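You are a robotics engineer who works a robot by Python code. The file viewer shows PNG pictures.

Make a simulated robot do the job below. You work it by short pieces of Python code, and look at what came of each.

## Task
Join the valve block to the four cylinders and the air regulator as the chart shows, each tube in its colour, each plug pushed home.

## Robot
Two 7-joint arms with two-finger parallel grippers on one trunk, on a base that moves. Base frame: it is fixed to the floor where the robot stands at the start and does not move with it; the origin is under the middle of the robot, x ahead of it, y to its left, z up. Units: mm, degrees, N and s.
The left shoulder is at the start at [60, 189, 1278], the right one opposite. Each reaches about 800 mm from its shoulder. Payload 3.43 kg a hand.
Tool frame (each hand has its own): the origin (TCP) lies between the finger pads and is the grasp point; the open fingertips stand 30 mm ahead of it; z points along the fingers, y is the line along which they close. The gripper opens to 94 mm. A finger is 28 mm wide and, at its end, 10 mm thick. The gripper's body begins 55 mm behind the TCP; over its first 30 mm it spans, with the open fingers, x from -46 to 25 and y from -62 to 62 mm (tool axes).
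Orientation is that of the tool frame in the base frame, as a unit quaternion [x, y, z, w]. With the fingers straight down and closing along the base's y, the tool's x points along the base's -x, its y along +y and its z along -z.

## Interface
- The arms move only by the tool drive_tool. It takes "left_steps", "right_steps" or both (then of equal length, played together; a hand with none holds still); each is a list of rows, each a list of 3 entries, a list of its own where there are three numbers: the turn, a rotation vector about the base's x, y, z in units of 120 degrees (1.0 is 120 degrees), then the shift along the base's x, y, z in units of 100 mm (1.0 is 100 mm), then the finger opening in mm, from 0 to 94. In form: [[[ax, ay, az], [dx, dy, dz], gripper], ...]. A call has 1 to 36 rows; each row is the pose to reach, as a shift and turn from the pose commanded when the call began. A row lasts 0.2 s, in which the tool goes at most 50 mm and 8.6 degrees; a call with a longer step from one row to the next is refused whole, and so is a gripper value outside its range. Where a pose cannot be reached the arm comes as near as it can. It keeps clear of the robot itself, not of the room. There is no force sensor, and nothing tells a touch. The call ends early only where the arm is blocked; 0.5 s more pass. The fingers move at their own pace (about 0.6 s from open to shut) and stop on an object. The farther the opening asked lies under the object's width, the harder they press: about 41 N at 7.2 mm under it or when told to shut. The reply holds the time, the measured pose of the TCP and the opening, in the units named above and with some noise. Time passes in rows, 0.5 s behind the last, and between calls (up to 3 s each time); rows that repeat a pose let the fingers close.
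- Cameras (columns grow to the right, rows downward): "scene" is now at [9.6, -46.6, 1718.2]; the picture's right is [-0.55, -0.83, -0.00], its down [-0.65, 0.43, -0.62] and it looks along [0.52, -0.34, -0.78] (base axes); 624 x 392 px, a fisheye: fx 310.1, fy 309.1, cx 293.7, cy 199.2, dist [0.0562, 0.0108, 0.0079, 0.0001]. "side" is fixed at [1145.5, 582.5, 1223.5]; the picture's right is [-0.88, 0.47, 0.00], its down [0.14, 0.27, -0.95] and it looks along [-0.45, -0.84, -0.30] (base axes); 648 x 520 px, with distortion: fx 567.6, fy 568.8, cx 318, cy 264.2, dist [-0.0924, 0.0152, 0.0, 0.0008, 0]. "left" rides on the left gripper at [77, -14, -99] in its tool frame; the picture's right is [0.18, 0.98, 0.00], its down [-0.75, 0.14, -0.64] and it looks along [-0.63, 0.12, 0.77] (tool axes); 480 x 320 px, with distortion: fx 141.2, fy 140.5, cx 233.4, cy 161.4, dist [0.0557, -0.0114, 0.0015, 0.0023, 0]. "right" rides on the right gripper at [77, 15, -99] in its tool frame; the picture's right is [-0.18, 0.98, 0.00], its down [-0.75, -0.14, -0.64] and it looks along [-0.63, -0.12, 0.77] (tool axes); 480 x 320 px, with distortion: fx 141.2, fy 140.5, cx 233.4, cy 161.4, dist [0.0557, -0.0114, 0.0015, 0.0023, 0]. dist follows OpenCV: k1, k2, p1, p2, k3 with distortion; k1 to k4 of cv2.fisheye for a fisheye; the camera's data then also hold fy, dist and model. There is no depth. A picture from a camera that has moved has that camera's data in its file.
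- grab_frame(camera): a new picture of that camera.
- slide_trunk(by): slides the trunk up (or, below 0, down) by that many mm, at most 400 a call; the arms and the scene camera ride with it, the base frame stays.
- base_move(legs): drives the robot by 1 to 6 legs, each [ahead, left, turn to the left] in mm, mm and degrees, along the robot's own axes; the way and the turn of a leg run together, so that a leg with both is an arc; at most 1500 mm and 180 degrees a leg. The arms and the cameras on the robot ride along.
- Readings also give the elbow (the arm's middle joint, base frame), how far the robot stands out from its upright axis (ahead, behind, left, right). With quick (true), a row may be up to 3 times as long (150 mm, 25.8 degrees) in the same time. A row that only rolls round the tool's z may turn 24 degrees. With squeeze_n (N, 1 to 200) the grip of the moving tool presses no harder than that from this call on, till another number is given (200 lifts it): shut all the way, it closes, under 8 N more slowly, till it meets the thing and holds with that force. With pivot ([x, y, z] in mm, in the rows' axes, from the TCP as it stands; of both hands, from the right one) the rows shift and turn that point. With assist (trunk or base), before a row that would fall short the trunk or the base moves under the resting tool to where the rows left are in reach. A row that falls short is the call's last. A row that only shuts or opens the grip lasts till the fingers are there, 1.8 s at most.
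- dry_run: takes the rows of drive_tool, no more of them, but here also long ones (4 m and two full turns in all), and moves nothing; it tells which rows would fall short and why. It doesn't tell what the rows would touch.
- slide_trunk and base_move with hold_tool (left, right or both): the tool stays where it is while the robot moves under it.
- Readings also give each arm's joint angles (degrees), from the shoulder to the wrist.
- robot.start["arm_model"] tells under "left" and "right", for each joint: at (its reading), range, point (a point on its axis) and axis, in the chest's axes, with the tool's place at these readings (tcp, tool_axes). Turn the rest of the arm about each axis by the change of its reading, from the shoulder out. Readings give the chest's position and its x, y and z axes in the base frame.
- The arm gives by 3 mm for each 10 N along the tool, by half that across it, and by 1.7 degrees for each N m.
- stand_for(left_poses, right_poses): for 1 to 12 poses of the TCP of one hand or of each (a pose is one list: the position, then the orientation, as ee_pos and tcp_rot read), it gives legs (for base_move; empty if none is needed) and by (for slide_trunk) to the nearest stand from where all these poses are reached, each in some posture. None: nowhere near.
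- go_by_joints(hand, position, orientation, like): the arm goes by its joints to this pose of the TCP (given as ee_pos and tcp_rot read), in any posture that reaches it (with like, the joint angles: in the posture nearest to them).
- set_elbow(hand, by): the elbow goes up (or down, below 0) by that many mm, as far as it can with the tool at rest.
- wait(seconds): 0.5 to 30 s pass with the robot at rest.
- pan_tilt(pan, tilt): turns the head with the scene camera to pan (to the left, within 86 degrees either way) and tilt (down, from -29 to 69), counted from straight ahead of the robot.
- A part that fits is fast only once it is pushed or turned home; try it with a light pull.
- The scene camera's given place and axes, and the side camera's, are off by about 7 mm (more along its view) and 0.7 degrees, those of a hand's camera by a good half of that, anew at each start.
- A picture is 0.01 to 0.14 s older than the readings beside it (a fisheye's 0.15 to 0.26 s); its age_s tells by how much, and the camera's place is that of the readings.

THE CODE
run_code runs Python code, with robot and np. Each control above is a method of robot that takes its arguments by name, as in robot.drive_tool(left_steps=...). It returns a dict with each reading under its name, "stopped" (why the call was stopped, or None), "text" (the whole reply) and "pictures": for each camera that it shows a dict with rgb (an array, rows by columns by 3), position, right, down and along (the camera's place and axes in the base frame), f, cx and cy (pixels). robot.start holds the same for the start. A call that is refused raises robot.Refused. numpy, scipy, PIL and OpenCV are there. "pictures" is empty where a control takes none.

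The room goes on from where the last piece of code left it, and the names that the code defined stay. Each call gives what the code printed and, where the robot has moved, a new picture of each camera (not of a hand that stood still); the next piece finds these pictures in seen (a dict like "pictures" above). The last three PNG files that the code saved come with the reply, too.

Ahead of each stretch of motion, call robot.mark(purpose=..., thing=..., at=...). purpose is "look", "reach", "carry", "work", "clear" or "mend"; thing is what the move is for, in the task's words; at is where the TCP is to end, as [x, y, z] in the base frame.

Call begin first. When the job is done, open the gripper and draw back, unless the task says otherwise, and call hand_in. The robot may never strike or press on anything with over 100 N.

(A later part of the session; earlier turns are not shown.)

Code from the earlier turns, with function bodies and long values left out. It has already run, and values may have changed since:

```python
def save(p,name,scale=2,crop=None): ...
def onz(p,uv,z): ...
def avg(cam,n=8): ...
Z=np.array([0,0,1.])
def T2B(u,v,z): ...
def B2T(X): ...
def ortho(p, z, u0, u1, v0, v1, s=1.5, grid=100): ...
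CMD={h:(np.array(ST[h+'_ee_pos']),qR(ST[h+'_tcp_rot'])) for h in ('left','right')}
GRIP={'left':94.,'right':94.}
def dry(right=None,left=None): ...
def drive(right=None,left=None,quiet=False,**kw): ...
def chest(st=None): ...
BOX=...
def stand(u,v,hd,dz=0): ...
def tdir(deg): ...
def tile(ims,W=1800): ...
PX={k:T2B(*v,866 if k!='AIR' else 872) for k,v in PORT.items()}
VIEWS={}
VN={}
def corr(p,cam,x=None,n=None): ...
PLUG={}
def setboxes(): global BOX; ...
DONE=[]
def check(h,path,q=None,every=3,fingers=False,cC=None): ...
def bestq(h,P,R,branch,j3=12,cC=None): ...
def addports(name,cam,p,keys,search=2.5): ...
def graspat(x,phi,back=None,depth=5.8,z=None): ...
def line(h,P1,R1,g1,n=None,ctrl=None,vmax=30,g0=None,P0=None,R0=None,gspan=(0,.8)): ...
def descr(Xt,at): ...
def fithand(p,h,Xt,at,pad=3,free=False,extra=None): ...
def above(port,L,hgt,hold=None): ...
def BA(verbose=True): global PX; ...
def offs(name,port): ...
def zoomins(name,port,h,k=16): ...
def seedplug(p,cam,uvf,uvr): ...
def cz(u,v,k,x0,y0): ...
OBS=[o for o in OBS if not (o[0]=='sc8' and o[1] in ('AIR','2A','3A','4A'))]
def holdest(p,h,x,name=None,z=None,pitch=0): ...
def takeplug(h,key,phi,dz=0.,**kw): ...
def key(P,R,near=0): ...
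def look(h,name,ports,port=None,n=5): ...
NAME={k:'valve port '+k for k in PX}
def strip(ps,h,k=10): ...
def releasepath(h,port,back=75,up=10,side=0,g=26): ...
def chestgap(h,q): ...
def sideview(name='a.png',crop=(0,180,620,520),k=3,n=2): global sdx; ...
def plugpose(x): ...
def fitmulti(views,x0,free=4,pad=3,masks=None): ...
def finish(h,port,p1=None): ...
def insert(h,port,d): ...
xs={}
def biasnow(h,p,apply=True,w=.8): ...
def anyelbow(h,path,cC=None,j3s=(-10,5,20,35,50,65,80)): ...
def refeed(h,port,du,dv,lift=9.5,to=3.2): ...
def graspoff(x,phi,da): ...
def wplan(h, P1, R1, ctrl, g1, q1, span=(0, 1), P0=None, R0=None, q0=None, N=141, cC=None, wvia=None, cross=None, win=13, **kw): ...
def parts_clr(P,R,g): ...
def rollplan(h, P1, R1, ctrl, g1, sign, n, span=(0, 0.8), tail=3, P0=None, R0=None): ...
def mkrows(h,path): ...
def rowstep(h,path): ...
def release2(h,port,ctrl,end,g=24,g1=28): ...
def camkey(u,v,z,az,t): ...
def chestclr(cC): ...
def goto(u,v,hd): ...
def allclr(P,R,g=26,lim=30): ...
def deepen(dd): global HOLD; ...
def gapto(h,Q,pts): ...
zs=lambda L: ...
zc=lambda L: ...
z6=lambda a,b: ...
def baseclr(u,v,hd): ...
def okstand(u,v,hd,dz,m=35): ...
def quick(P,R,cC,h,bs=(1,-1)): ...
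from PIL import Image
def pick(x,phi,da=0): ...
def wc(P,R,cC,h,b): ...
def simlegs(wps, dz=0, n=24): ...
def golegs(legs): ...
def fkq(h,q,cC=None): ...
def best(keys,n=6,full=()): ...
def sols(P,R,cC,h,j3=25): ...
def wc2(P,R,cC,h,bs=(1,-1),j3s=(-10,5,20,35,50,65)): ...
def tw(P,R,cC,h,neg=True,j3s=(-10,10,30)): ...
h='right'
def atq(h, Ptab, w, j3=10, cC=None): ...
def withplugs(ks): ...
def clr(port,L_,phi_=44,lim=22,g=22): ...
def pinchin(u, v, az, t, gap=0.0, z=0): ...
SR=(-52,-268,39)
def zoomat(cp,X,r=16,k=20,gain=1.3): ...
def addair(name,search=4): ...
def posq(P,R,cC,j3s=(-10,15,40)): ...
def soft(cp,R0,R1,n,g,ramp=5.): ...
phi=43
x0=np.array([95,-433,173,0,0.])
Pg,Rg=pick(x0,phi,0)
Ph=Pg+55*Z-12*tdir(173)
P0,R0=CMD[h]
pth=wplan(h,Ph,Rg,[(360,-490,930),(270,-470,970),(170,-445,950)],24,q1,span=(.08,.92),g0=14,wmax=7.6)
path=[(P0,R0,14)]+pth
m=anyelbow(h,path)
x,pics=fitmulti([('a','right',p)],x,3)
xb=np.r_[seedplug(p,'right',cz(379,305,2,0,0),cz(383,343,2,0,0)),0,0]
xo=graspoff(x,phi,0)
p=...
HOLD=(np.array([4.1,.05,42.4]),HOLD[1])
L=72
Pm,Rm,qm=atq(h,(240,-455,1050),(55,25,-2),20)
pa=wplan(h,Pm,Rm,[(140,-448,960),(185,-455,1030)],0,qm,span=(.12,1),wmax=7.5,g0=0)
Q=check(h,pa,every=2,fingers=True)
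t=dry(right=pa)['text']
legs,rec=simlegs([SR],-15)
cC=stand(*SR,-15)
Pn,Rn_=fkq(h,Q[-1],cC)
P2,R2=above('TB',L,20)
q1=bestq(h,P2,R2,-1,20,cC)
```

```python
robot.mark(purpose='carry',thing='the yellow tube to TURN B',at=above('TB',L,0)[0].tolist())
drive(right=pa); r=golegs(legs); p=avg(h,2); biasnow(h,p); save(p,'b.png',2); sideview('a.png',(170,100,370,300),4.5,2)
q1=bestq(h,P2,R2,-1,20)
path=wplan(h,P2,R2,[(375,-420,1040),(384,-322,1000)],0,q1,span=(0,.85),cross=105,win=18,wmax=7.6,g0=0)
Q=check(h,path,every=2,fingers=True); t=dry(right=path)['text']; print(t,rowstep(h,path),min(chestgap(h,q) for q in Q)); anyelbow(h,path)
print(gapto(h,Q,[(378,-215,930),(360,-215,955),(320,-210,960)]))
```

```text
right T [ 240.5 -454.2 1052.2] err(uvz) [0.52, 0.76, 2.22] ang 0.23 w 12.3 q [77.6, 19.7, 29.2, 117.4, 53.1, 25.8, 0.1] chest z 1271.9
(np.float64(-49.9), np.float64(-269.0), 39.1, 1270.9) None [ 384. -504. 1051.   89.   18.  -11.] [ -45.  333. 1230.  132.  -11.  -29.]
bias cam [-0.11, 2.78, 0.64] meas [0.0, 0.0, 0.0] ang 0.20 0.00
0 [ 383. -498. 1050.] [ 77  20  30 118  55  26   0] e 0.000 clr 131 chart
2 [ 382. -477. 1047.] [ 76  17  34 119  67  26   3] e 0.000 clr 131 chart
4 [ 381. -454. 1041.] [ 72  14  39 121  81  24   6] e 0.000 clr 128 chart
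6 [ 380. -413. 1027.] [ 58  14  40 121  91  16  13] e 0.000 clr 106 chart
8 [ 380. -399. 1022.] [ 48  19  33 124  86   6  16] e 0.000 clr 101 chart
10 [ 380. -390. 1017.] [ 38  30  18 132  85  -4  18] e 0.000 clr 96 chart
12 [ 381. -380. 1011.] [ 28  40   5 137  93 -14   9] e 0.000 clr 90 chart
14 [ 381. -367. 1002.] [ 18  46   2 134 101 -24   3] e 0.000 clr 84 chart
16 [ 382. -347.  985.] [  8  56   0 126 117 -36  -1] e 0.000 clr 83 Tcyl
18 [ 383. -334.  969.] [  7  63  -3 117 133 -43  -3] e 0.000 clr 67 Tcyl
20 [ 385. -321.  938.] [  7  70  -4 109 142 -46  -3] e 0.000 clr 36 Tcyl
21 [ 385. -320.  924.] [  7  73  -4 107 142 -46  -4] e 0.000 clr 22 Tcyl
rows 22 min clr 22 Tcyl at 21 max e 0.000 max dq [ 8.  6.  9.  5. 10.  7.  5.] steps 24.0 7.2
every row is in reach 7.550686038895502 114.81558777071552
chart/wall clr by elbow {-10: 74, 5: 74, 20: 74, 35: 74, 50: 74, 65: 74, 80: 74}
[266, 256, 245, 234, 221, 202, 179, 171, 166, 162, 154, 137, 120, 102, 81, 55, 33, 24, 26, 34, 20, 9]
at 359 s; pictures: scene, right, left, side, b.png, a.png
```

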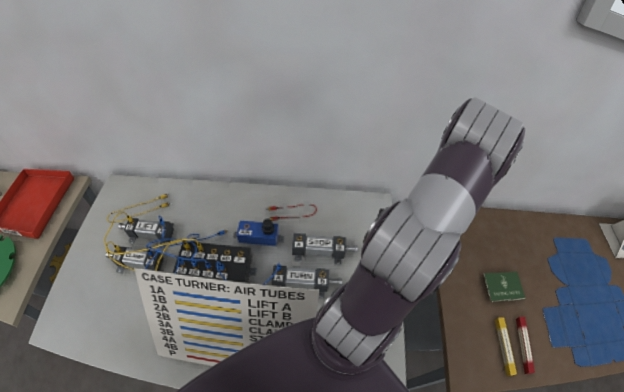

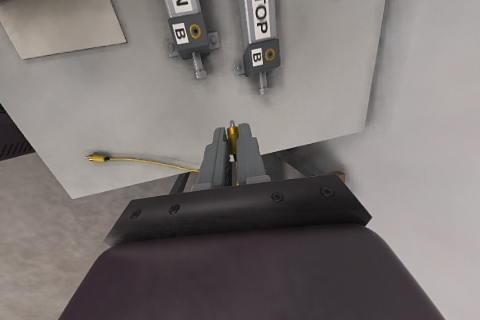

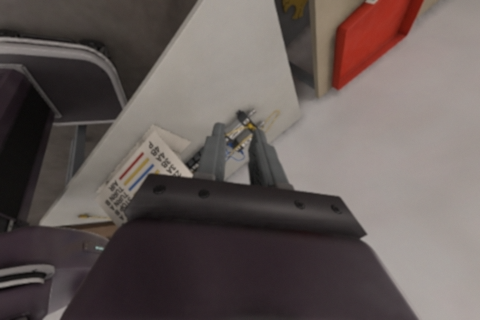

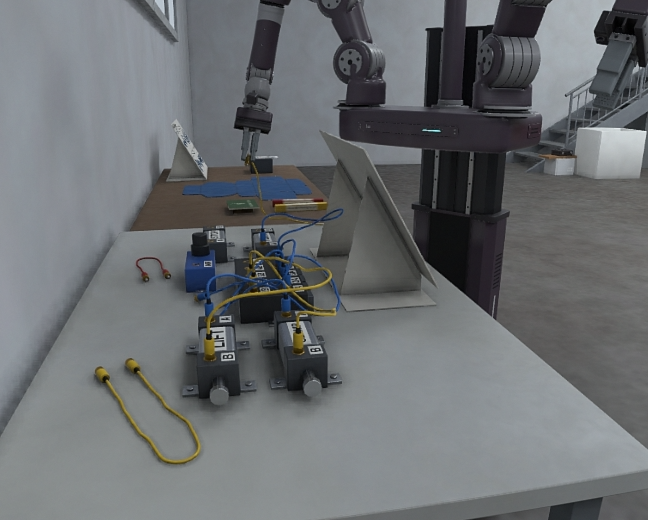

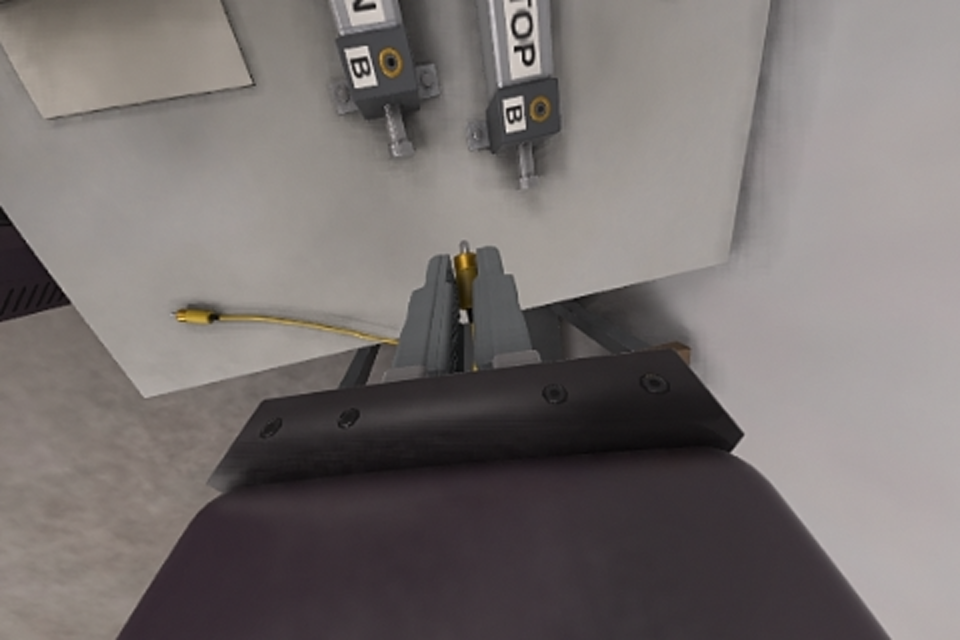

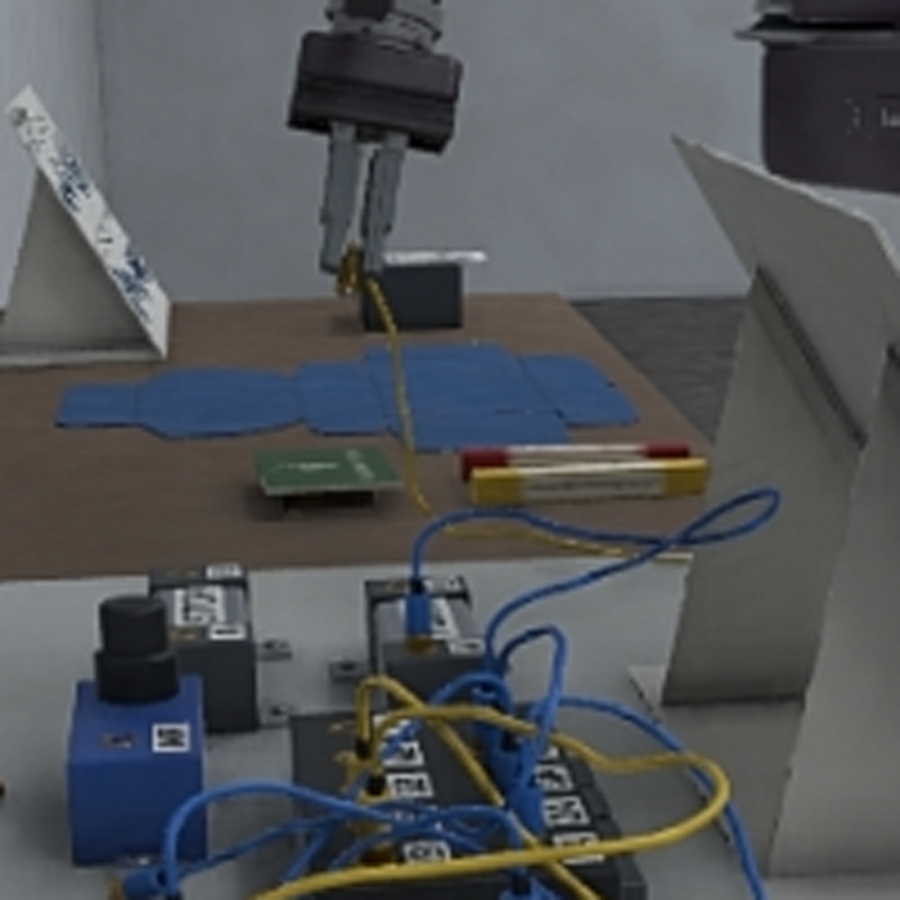

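```python
if t.startswith('every'):
    drive(right=path); p,sdx,pics=look(h,'R20',['TB']); BA(False); d=offs('R20','TB')
    Image.fromarray(zoomins('R20','TB',h)).save('c.png'); save(p,'b.png',2); sideview('a.png',(170,100,370,300),4.5,2)
```

```text
right T [ 384.9 -318.6  924.1] err(uvz) [0.01, 1.35, 0.41] ang 0.33 w 12.7 q [7.0, 72.1, -2.7, 106.9, 141.8, -45.4, -3.0] chest z 1269.8
R20 TB [ 375.7 -344.9] amp 64 rel 0.14; 
R20 pin-port (u,v) [-0.77, 0.66] face height 19.14 tilt [0.45, 0.16] VN [0.47, -0.27, -0.09, 0.02, 0.03, 0.01]
at 365 s; pictures: scene, right, side, c.png, b.png, a.png
```

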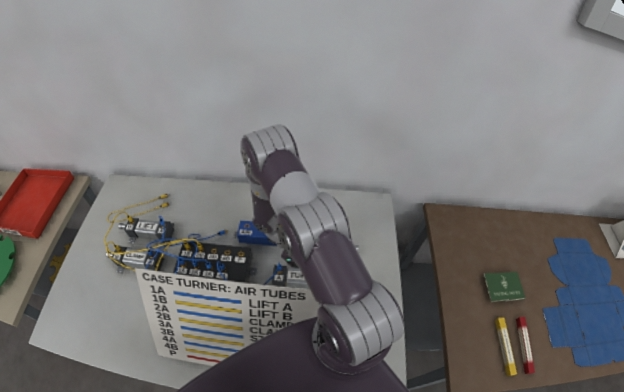

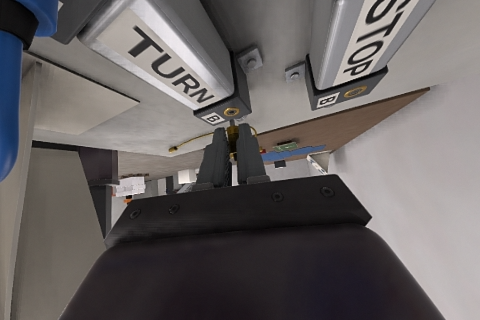

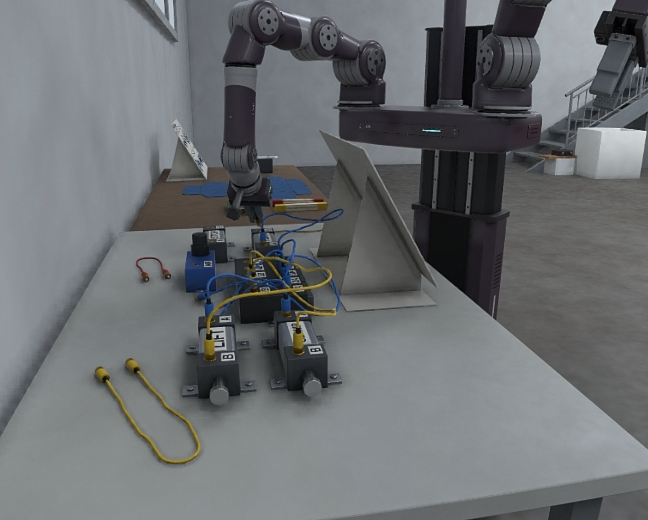

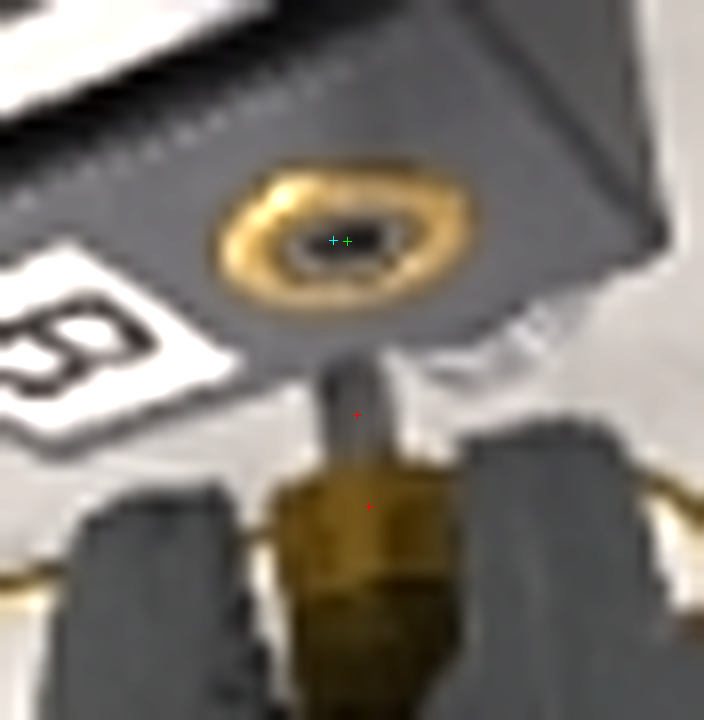

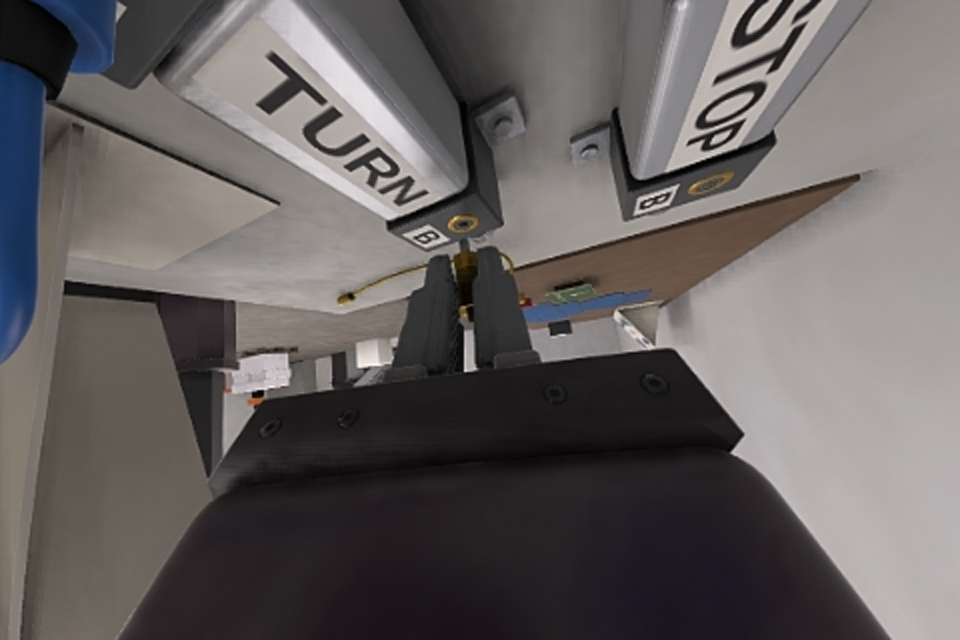

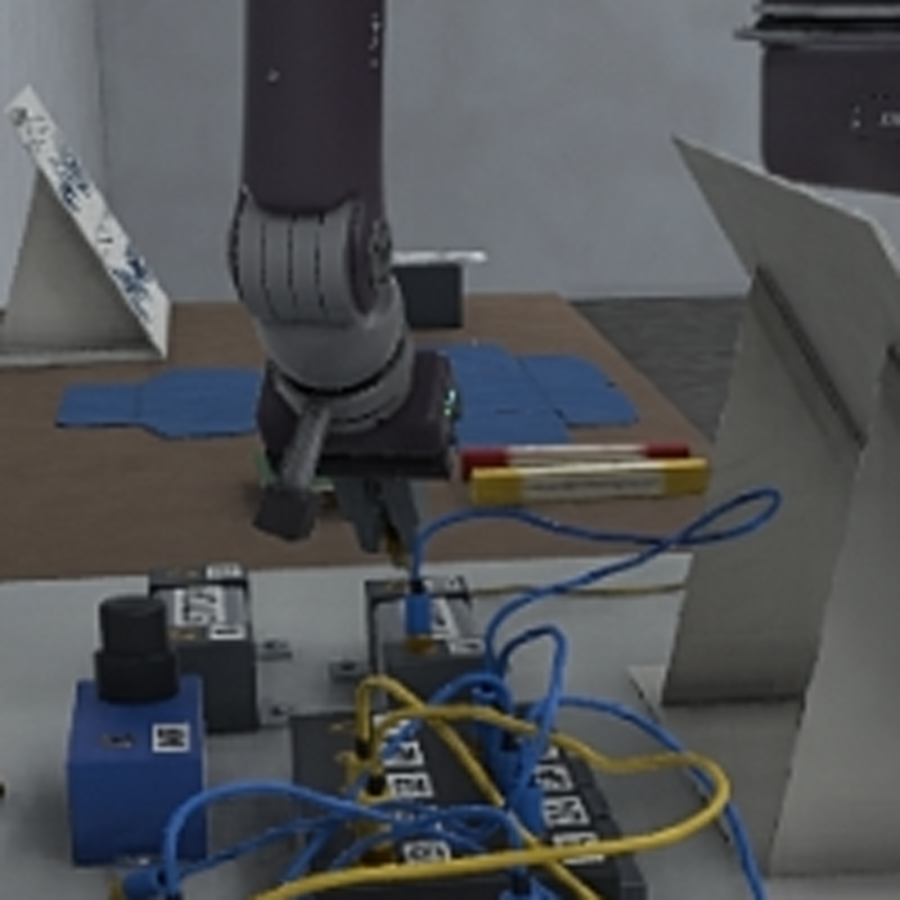

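```python
ok,ps=insert(h,'TB',d); Image.fromarray(strip(ps,h)).save('c.png'); print(ok); p=avg(h,4); save(p,'b.png',6,(130,100,290,190))
pl=avg('left',6); save(pl,'a.png',6,(20,150,180,260))
```

```text
right T [ 384.4 -319.3  913.5] err(uvz) [-0.94, 1.17, 6.59] ang 0.83 w 12.7 q [7.0, 74.7, -2.5, 104.2, 141.5, -46.4, -2.7] chest z 1271.8
   face h 9.78 (cmd 3.20) lag 6.58 lateral [-0.41, 0.19]
DID NOT ENTER
False
at 366 s; pictures: scene, right, side, c.png, b.png, a.png
```

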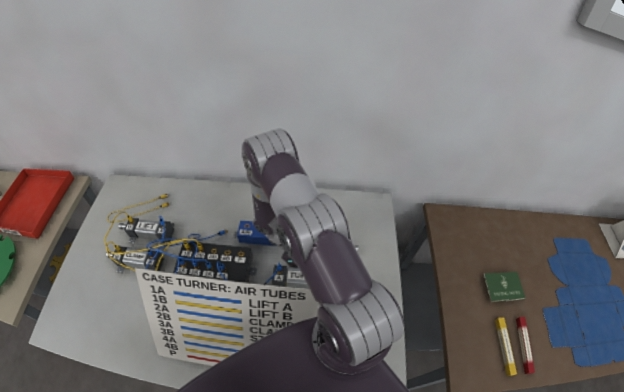

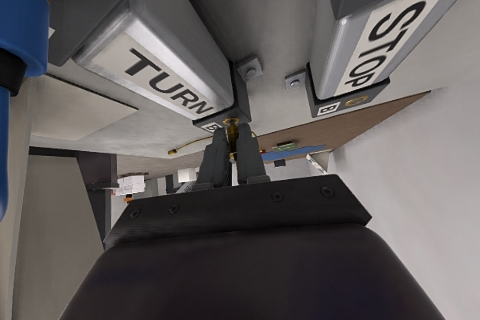

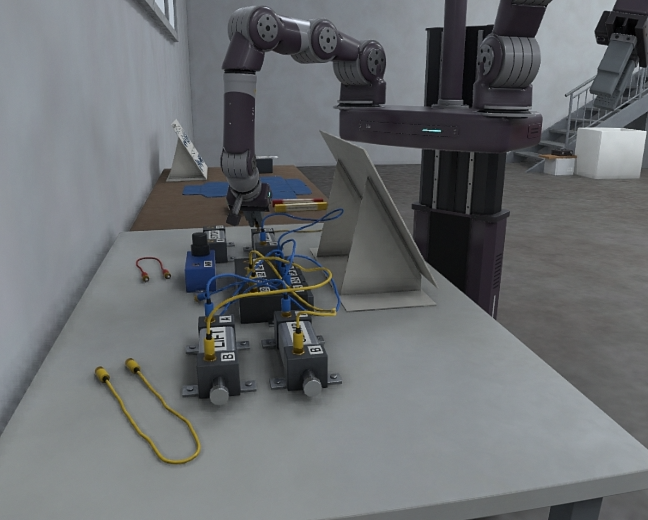

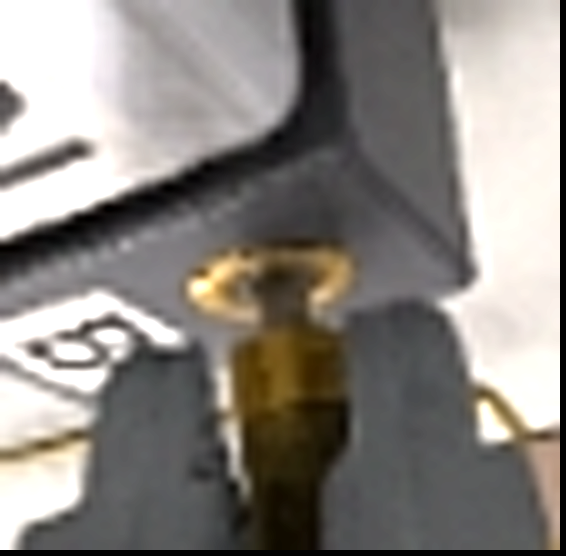

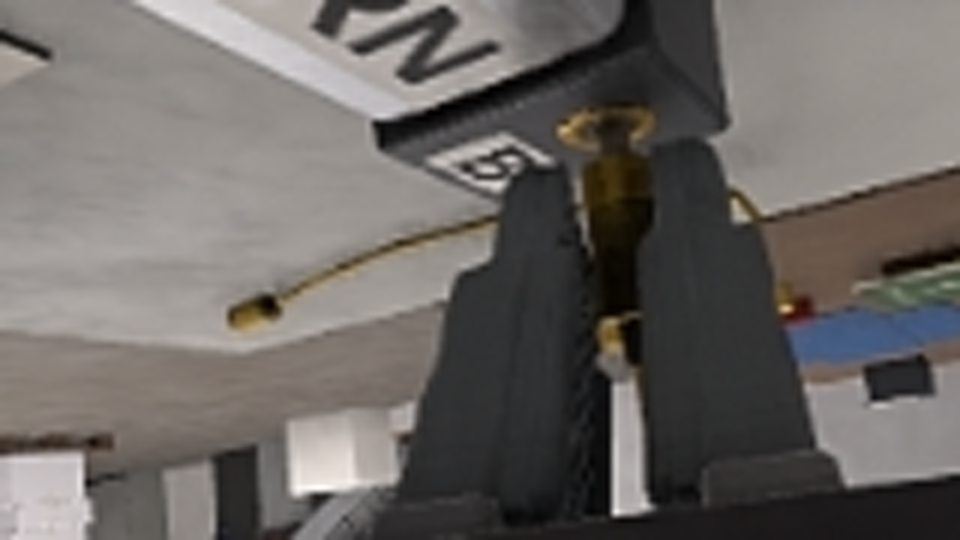

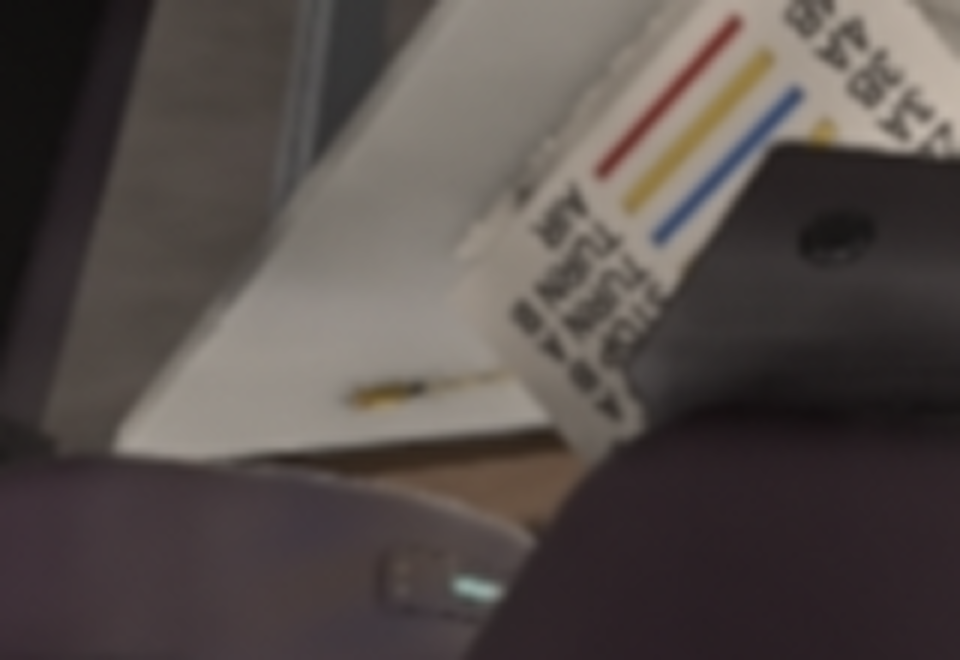

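```python
p=avg(h,10); pics=addports('R21',h,p,['SB'],2.5); print(); BA(False); d=offs('R21','TB')
Image.fromarray(zoomins('R21','TB',h)).save('c.png'); print(descr(*HOLD)); fithand(p,h,HOLD[0]*[1,0,1],HOLD[1],free=True)
sdx=avg('side',10); cs=corr(sdx,'side'); Image.fromarray(zoomat(cs,PX['TB']+10*Z,16,24,1.6)).save('a.png')
print([(o[0],np.round(o[2],1).tolist()) for o in OBS if o[1]=='TB'],B2T(PX['TB']))
```

```text
R21 SB [ 495.1 -398.1] amp 52 rel 0.14; 
R21 pin-port (u,v) [0.5, 0.5] face height 9.15 tilt [0.15, -0.78] VN [0.44, -0.46, -0.56, 0.05, 0.06, -0.01]
face [4.1, 0.05, 42.4] phi 42.9 yaw 0.0 depth 4.6 foot s -21.2 front corner s -2.5
in hand face [3.97, -0.11, 43.21] phi 42.4 yaw 0.0 depth 4.1 foot s -21.7 front corner s -3.2 x [0.51, -0.11, 0.65, -0.56] e 5.6
242 210 24
[('sd', [258.6, 230.3]), ('sc2', [344.9, 202.0]), ('R2', [152.3, 38.8]), ('R15', [257.0, 67.1]), ('R20', [231.1, 111.7])] [ 376.5 -344.6  869.9]
at 366 s; pictures: c.png, a.png
```

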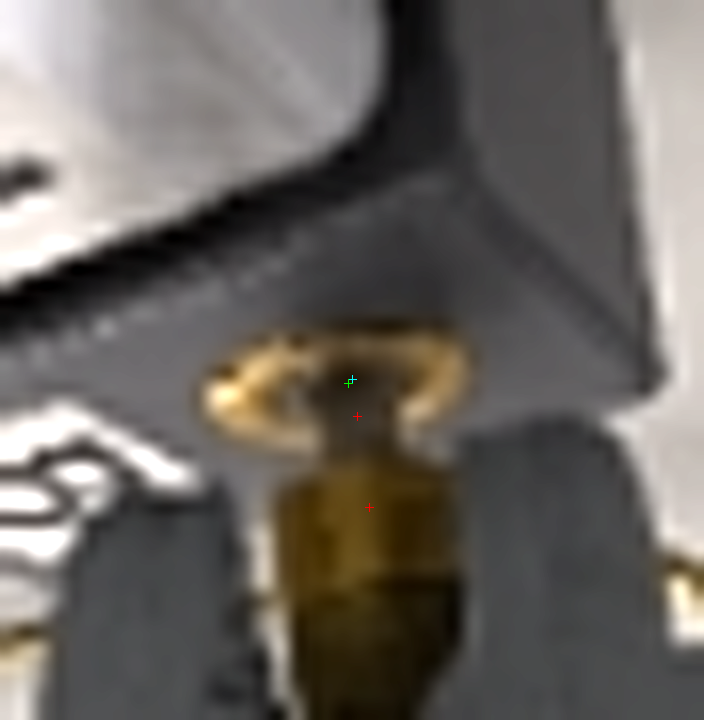

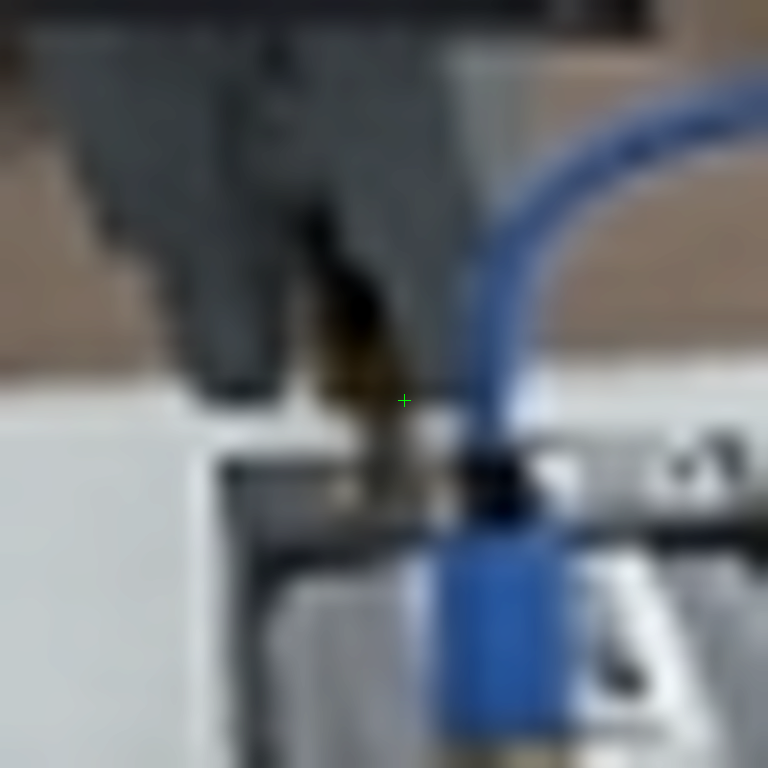

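```python
robot.mark(purpose='mend',thing='feed the plug into TURN B again',at=above('TB',L,0)[0].tolist())
f1,c1,p1=refeed(h,'TB',-1.4,-.3,lift=10.5); ps=[p1]
if f1<7.3:
    robot.mark(purpose='work',thing='push the plug home in '+NAME['TB'],at=above('TB',L,0)[0].tolist())
    ok,ps2=finish(h,'TB'); ps+=ps2; print(ok)
Image.fromarray(strip(ps,h)).save('c.png')
```

```text
right T [ 383.1 -321.7  909. ] err(uvz) [-0.9, -0.93, 2.08] ang 0.39 w 12.7 q [7.1, 74.7, -2.1, 104.4, 141.4, -45.6, -2.5] chest z 1271.2
   face h 5.90 (cmd 3.20) lag 2.70 lateral [-1.45, -1.68]
right T [ 383.8 -320.2  904.2] err(uvz) [-0.2, 0.54, 6.98] ang 0.98 w 12.7 q [7.0, 76.2, -2.2, 102.7, 141.5, -46.4, -2.7] chest z 1271.7
   face h 0.43 (cmd -6.50) lag 6.93 lateral [-0.18, -0.52]
right T [ 384.1 -320.9  904. ] err(uvz) [0.13, -0.19, -2.62] ang 0.53 w 12.7 q [7.5, 74.8, -1.7, 104.3, 141.1, -44.4, -2.4] chest z 1270.7
   face h 0.38 (cmd 2.90) lag -2.52 lateral [-0.42, -0.41]
   shift press->pull px [-0.05999999865889549, -1.1399999856948853]
True
at 369 s; pictures: scene, right, side, c.png
```

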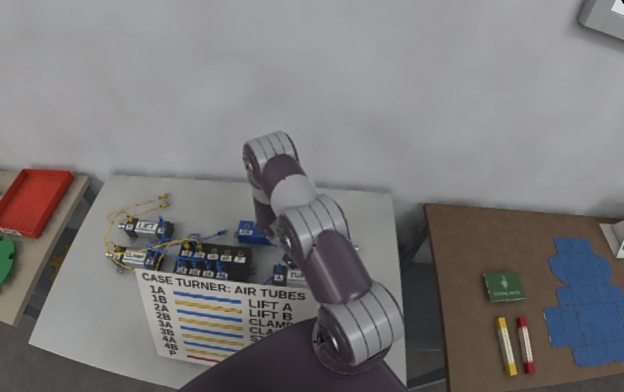

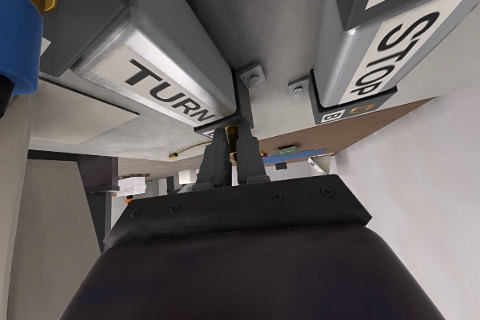

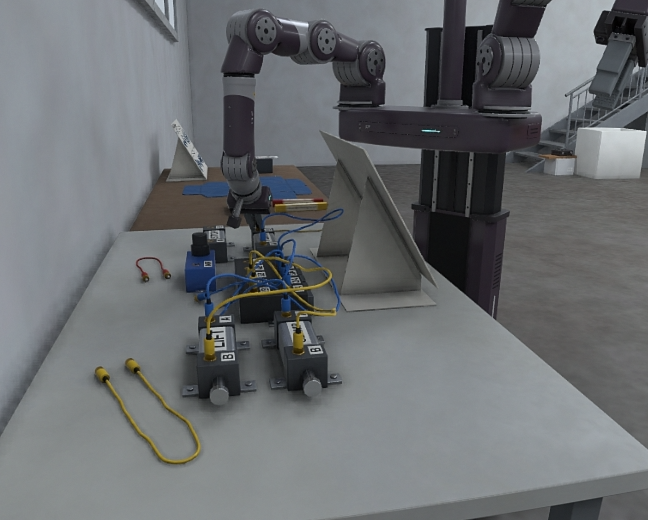

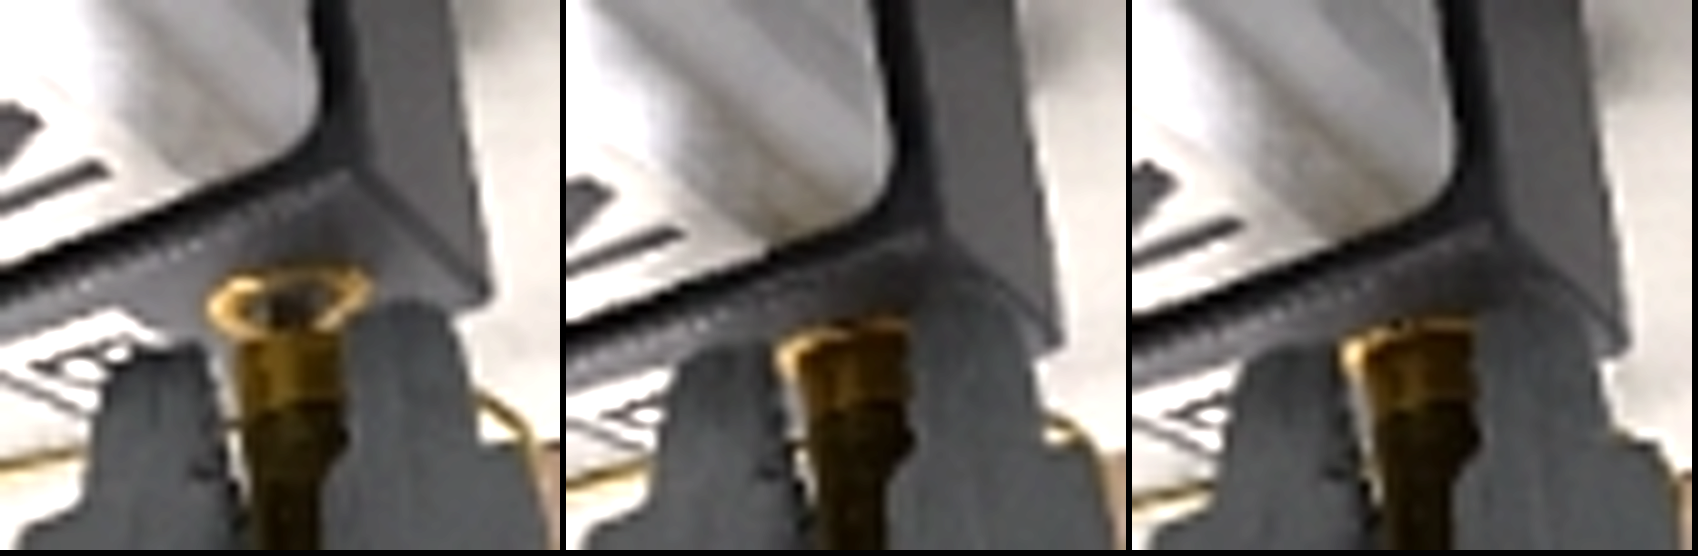

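```python
p=avg(h,3); print('loose yellow',B2T(onz(corr(p,'right'),[(170,157)],826.7)).round(0),B2T(onz(corr(pl,'left'),[cz(355,398,6,20,150)],826.7)).round(0))
port='TB'; P0,Rc,_=releasepath(h,port); zt=Rc[:,2]
for phi_,da_ in ((50,-8),(52,-8),(54,-8)): print(phi_,da_,[sols(*pick(xs['Rn'],phi_,da_),chest(),h,j) for j in (-10,15)])
phi=52; Pg,Rg=pick(xs['Rn'],phi,-8); Ph=Pg+42*Z-6*tdir(95); q1=bestq(h,Ph,Rg,1,0); print(q1.round(0),{k:int(v) for k,v in allclr(Pg,Rg,g=22,lim=45).items()})
k1=B2T(P0-zt*60); k2=B2T(P0-zt*80+80*Z)
pa=[(P0,Rc,24)]+wplan(h,Ph,Rg,[tuple(k1),tuple(k2),(520,-270,1080),(600,-215,1020),(600,-195,960)],22,q1,span=(.15,.88),P0=P0,R0=Rc,g0=24,cross=95,win=18,wmax=7.6)
full=pa+line(h,Pg,Rg,22,n=3,P0=Ph,R0=Rg,g0=22)
Q=check(h,full,every=2,fingers=True); t=dry(right=full)['text']; print(t,rowstep(h,pa),min(chestgap(h,q) for q in Q)); anyelbow(h,full)
print(gapto(h,Q,[(378,-215,930),(360,-215,955),(320,-210,960)]))
```

```text
loose yellow [[  83. -516.  827.]] [[  87. -511.  827.]]
50 -8 ['[32, 100, -12, 58, 57, 50, 47] tw 104 c29Scyl g150 | [32, 100, -12, 58, -123, -50, -133] tw -255 c29Scyl g150', '[32, 88, 16, 38, 55, 52, 51] tw 106 c29Scyl g146 | [32, 88, 16, 38, -125, -52, -129] tw -253 c29Scyl g146']
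52 -8 ['[31, 99, -12, 59, 56, 48, 49] tw 104 c30Scyl g152 | [31, 99, -12, 59, -124, -48, -131] tw -255 c30Scyl g152', '[31, 87, 16, 39, 53, 50, 52] tw 105 c30Scyl g149 | [31, 87, 16, 39, -127, -50, -128] tw -254 c30Scyl g149']
54 -8 ['[30, 98, -12, 60, 54, 46, 50] tw 104 c29knob g155 | [30, 98, -12, 60, -126, -46, -130] tw -255 c29knob g155', '[30, 86, 16, 40, 52, 48, 54] tw 105 c29knob g151 | [30, 86, 16, 40, -128, -48, -126] tw -254 c29knob g151']
[32. 85.  0. 61. 56. 48. 48.] {'table': 0, 'air': 17, 'knob': 26, 'Scyl': 29}
0 [ 384. -321.  904.] [  7  76  -2 103 141 -45  -3] e 0.000 clr 3 Tcyl
2 [ 395. -297.  944.] [  5  68  -3 108 141 -45  -3] e 0.000 clr 42 Tcyl
4 [ 412. -284.  979.] [  1  61  -3 115 130 -42   0] e 0.000 clr 74 Tcyl
6 [ 435. -275. 1003.] [  1  54  -2 121 113 -37   4] e 0.000 clr 93 plugTA
8 [ 468. -264. 1022.] [  7  47  -1 124  98 -25  11] e 0.000 clr 109 knob
10 [ 493. -255. 1028.] [ 14  45  -2 122  96 -14  17] e 0.000 clr 101 knob
12 [ 511. -248. 1028.] [ 19  46  -3 120  98  -3  19] e 0.000 clr 91 knob
14 [ 529. -241. 1024.] [ 25  54 -14 122  96  10  26] e 0.000 clr 85 knob
16 [ 551. -232. 1015.] [ 30  59 -14 117  94  22  32] e 0.000 clr 75 knob
18 [ 578. -216.  990.] [ 34  70 -15 103  81  37  40] e 0.000 clr 49 knob
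20 [ 592. -204.  961.] [ 34  80 -16  87  64  45  45] e 0.000 clr 36 knob
22 [ 598. -193.  910.] [ 32  91 -17  73  56  48  47] e 0.000 clr 27 knob
24 [ 598. -190.  885.] [ 32  95 -17  68  56  48  47] e 0.000 clr 25 air
26 [ 598. -186.  853.] [ 31 102 -17  61  56  48  49] e 0.000 clr 1 table
rows 27 min clr 1 table at 26 max e 0.000 max dq [ 4.  6. 11.  8.  9.  8.  4.] steps 33.7 7.3
every row is in reach 8.032085187076504 150.701499073016
chart/wall clr by elbow {-10: 72, 5: 72, 20: 72, 35: 72, 50: 72, 65: 84, 80: 88}
[0, -1, 16, 35, 47, 60, 73, 89, 104, 114, 121, 128, 134, 139, 144, 148, 153, 157, 162, 164, 165, 165, 156, 153, 151, 149, 149]
at 369 s; pictures: scene, side
```

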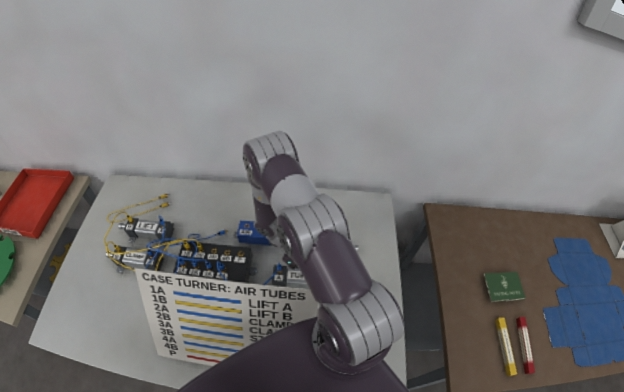

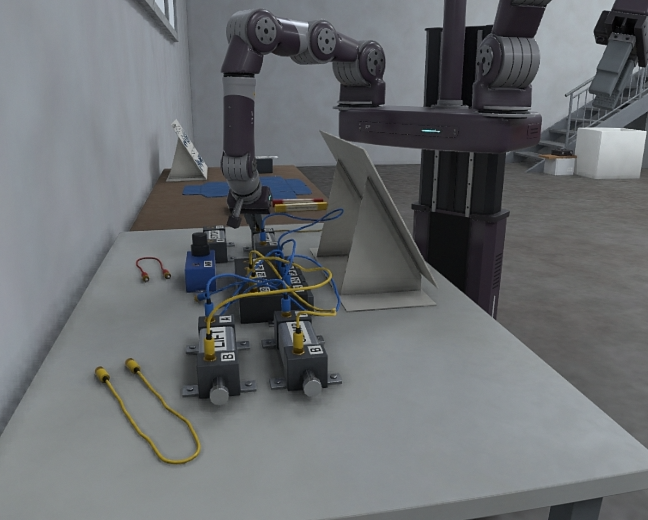

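```python
ims=[ortho(corr(VIEWS[n_][1],'right',n=VN[n_]),z_,470,580,-215,-105,4,10) for n_ in ('R18','R19','R15') for z_ in (925,)]
Image.fromarray(tile(ims)).save('a.png'); print(BOX['knob'],BOX['air'])
```

```text
(np.float64(501.3659207828017), np.float64(541.3659207828017), np.float64(-173.99203815737488), np.float64(-133.99203815737488), np.float64(870.3380388698355), np.float64(922.3380388698355)) (np.float64(488.3659207828017), np.float64(548.3659207828017), np.float64(-183.99203815737488), np.float64(-60.99203815737488), np.float64(819.795595235776), np.float64(870.3380388698355))
at 369 s; pictures: a.png
```

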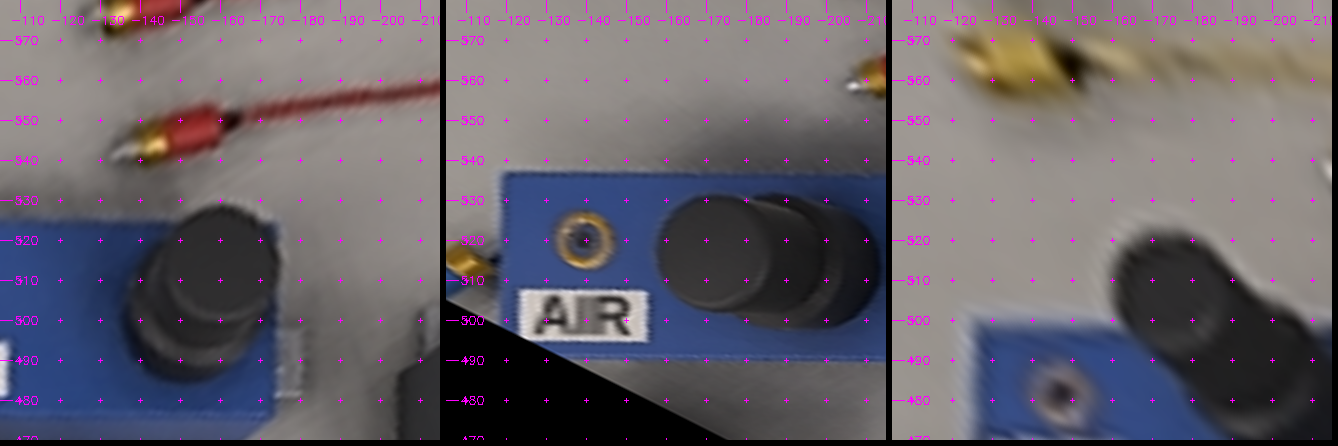

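```python
phi=50; Pg,Rg=pick(xs['Rn'],phi,-8); Ph=Pg+42*Z-6*tdir(95); q1=bestq(h,Ph,Rg,1,0)
pa=[(P0,Rc,24)]+wplan(h,Ph,Rg,[tuple(k1),tuple(k2),(520,-270,1080),(603,-220,1020),(602,-197,960)],22,q1,span=(.15,.88),P0=P0,R0=Rc,g0=24,cross=95,win=18,wmax=7.6)
full=pa+line(h,Pg,Rg,22,n=3,P0=Ph,R0=Rg,g0=22); t=dry(right=full)['text']; print(t,rowstep(h,pa)); Q=check(h,full,every=9,fingers=True)
if t.startswith('every') and rowstep(h,pa)<8.55:
    robot.mark(purpose='reach',thing='the red tube for AIR, letting go of TURN B on the way',at=Pg.tolist())
    drive(right=pa); DONE.append('TB'); D0=list(DONE); setboxes(); p=avg(h,5); save(p,'b.png',2); sideview('a.png',(70,120,350,320),4,3)
    x,pics=fitmulti([('a','right',p)],xs['Rn'],3); biasnow(h,p,apply=False); Image.fromarray(tile(pics)).save('c.png')
```

```text
every row is in reach 8.047516047894698
0 [ 384. -321.  904.] [  7  76  -2 103 141 -45  -3] e 0.000 clr 3 Tcyl
9 [ 483. -260. 1026.] [ 11  46  -2 123  96 -19  14] e 0.000 clr 108 knob
18 [ 579. -219.  991.] [ 34  70 -14 103  82  37  39] e 0.000 clr 52 knob
26 [ 598. -186.  853.] [ 32 103 -17  60  57  50  48] e 0.000 clr 1 table
rows 27 min clr 1 table at 26 max e 0.000 max dq [ 4.  6. 11.  8.  9.  8.  4.] steps 33.7 7.3
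right T [ 598.6 -192.3  895.4] err(uvz) [0.33, 0.07, 0.62] ang 0.21 w 22.5 q [32.5, 90.6, -10.8, 68.0, 58.7, 48.8, 44.8] chest z 1271.1
fit [591.5, -155.0, 105.3, 0.0, 0.0] rms 0.86
bias cam [0.93, -0.39, 0.43] meas [0.33, 0.07, 0.62] ang 0.29 0.21
at 374 s; pictures: scene, right, side, b.png, a.png, c.png
```

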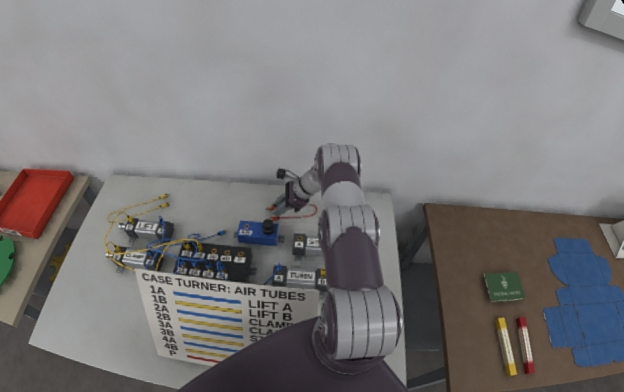

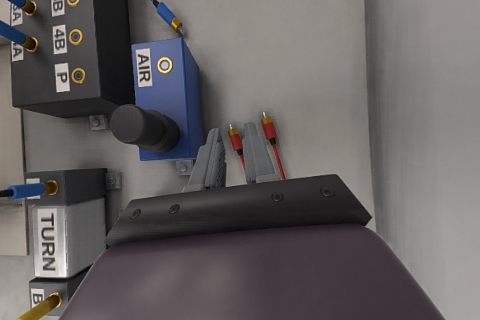

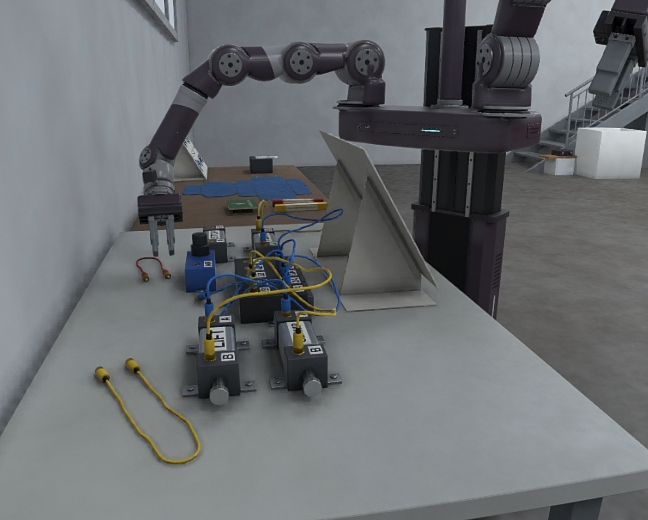

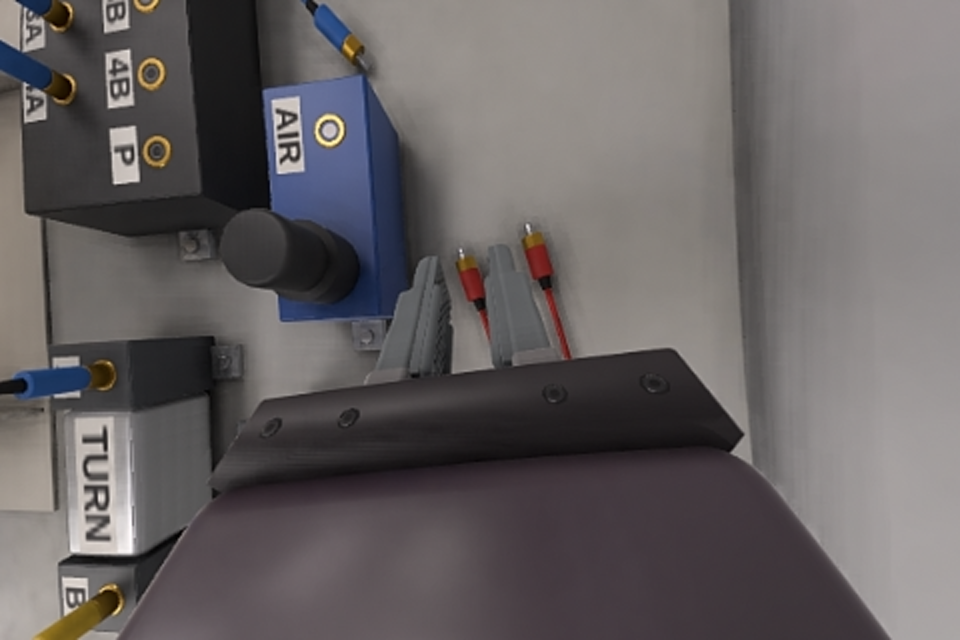

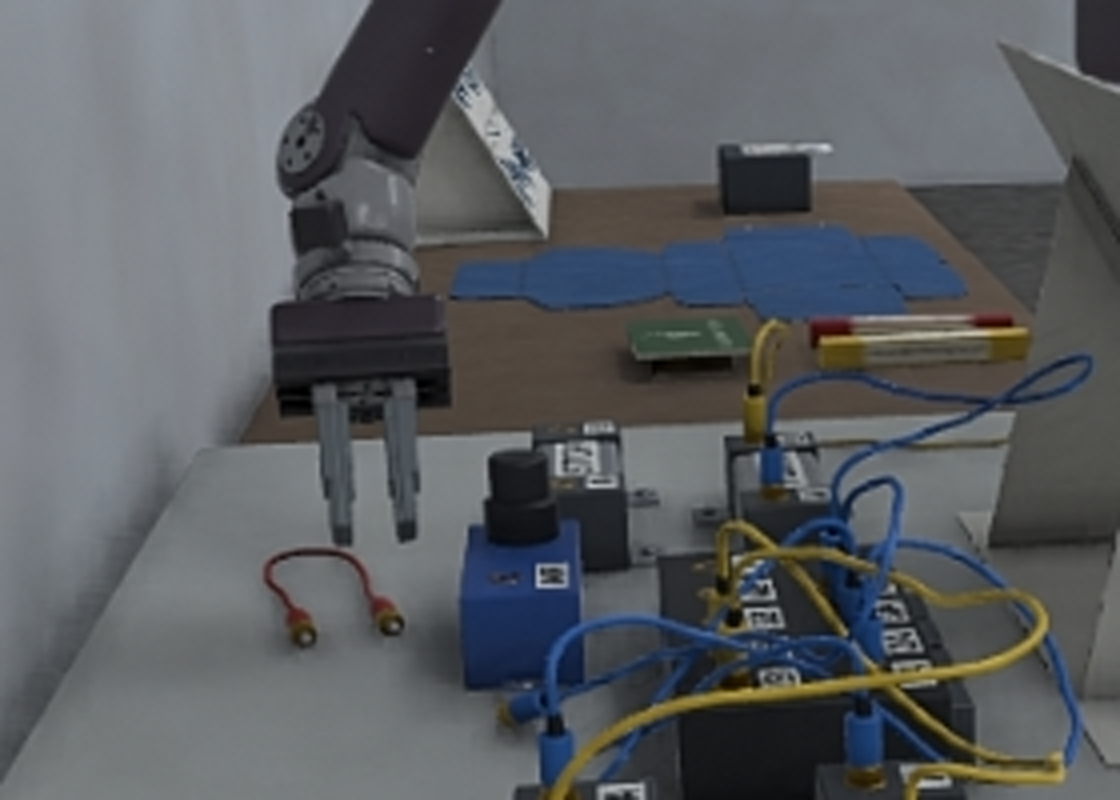

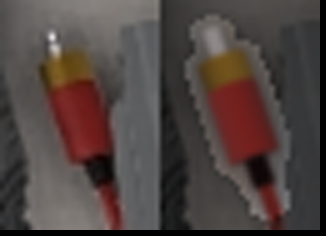

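```python
import inspect
biasnow(h,p)
xo=graspoff(x,50,-9); PLUG['tmp']=xo
Pg,Rg=graspat(xo,50); print(B2T(Pg).round(1))
pth=line(h,Pg,Rg,GRIP[h],n=4,ctrl=[Pg+18*Z]); Q=check(h,pth,fingers=True)
print(dry(**{h:pth})['text'][:200])
save(zoomat(p,h,T2B(600,-165,827),60,6) if False else np.array(p['rgb']),'a.png') if False else None
```

```text
bias cam [0.93, -0.39, 0.43] meas [0.33, 0.07, 0.62] ang 0.29 0.21
[ 597.2 -186.8  852.8]
0 [ 598. -191.  889.] [ 32  93 -11  65  58  50  46] e 0.000 clr 27 knob
3 [ 597. -187.  853.] [ 32 101 -12  56  56  51  48] e 0.000 clr 1 table
rows 4 min clr 1 table at 3 max e 0.000 max dq [0. 3. 0. 4. 1. 1. 1.] steps 15.0 0.5
every row is in reach
at 374 s; pictures: scene, side
```

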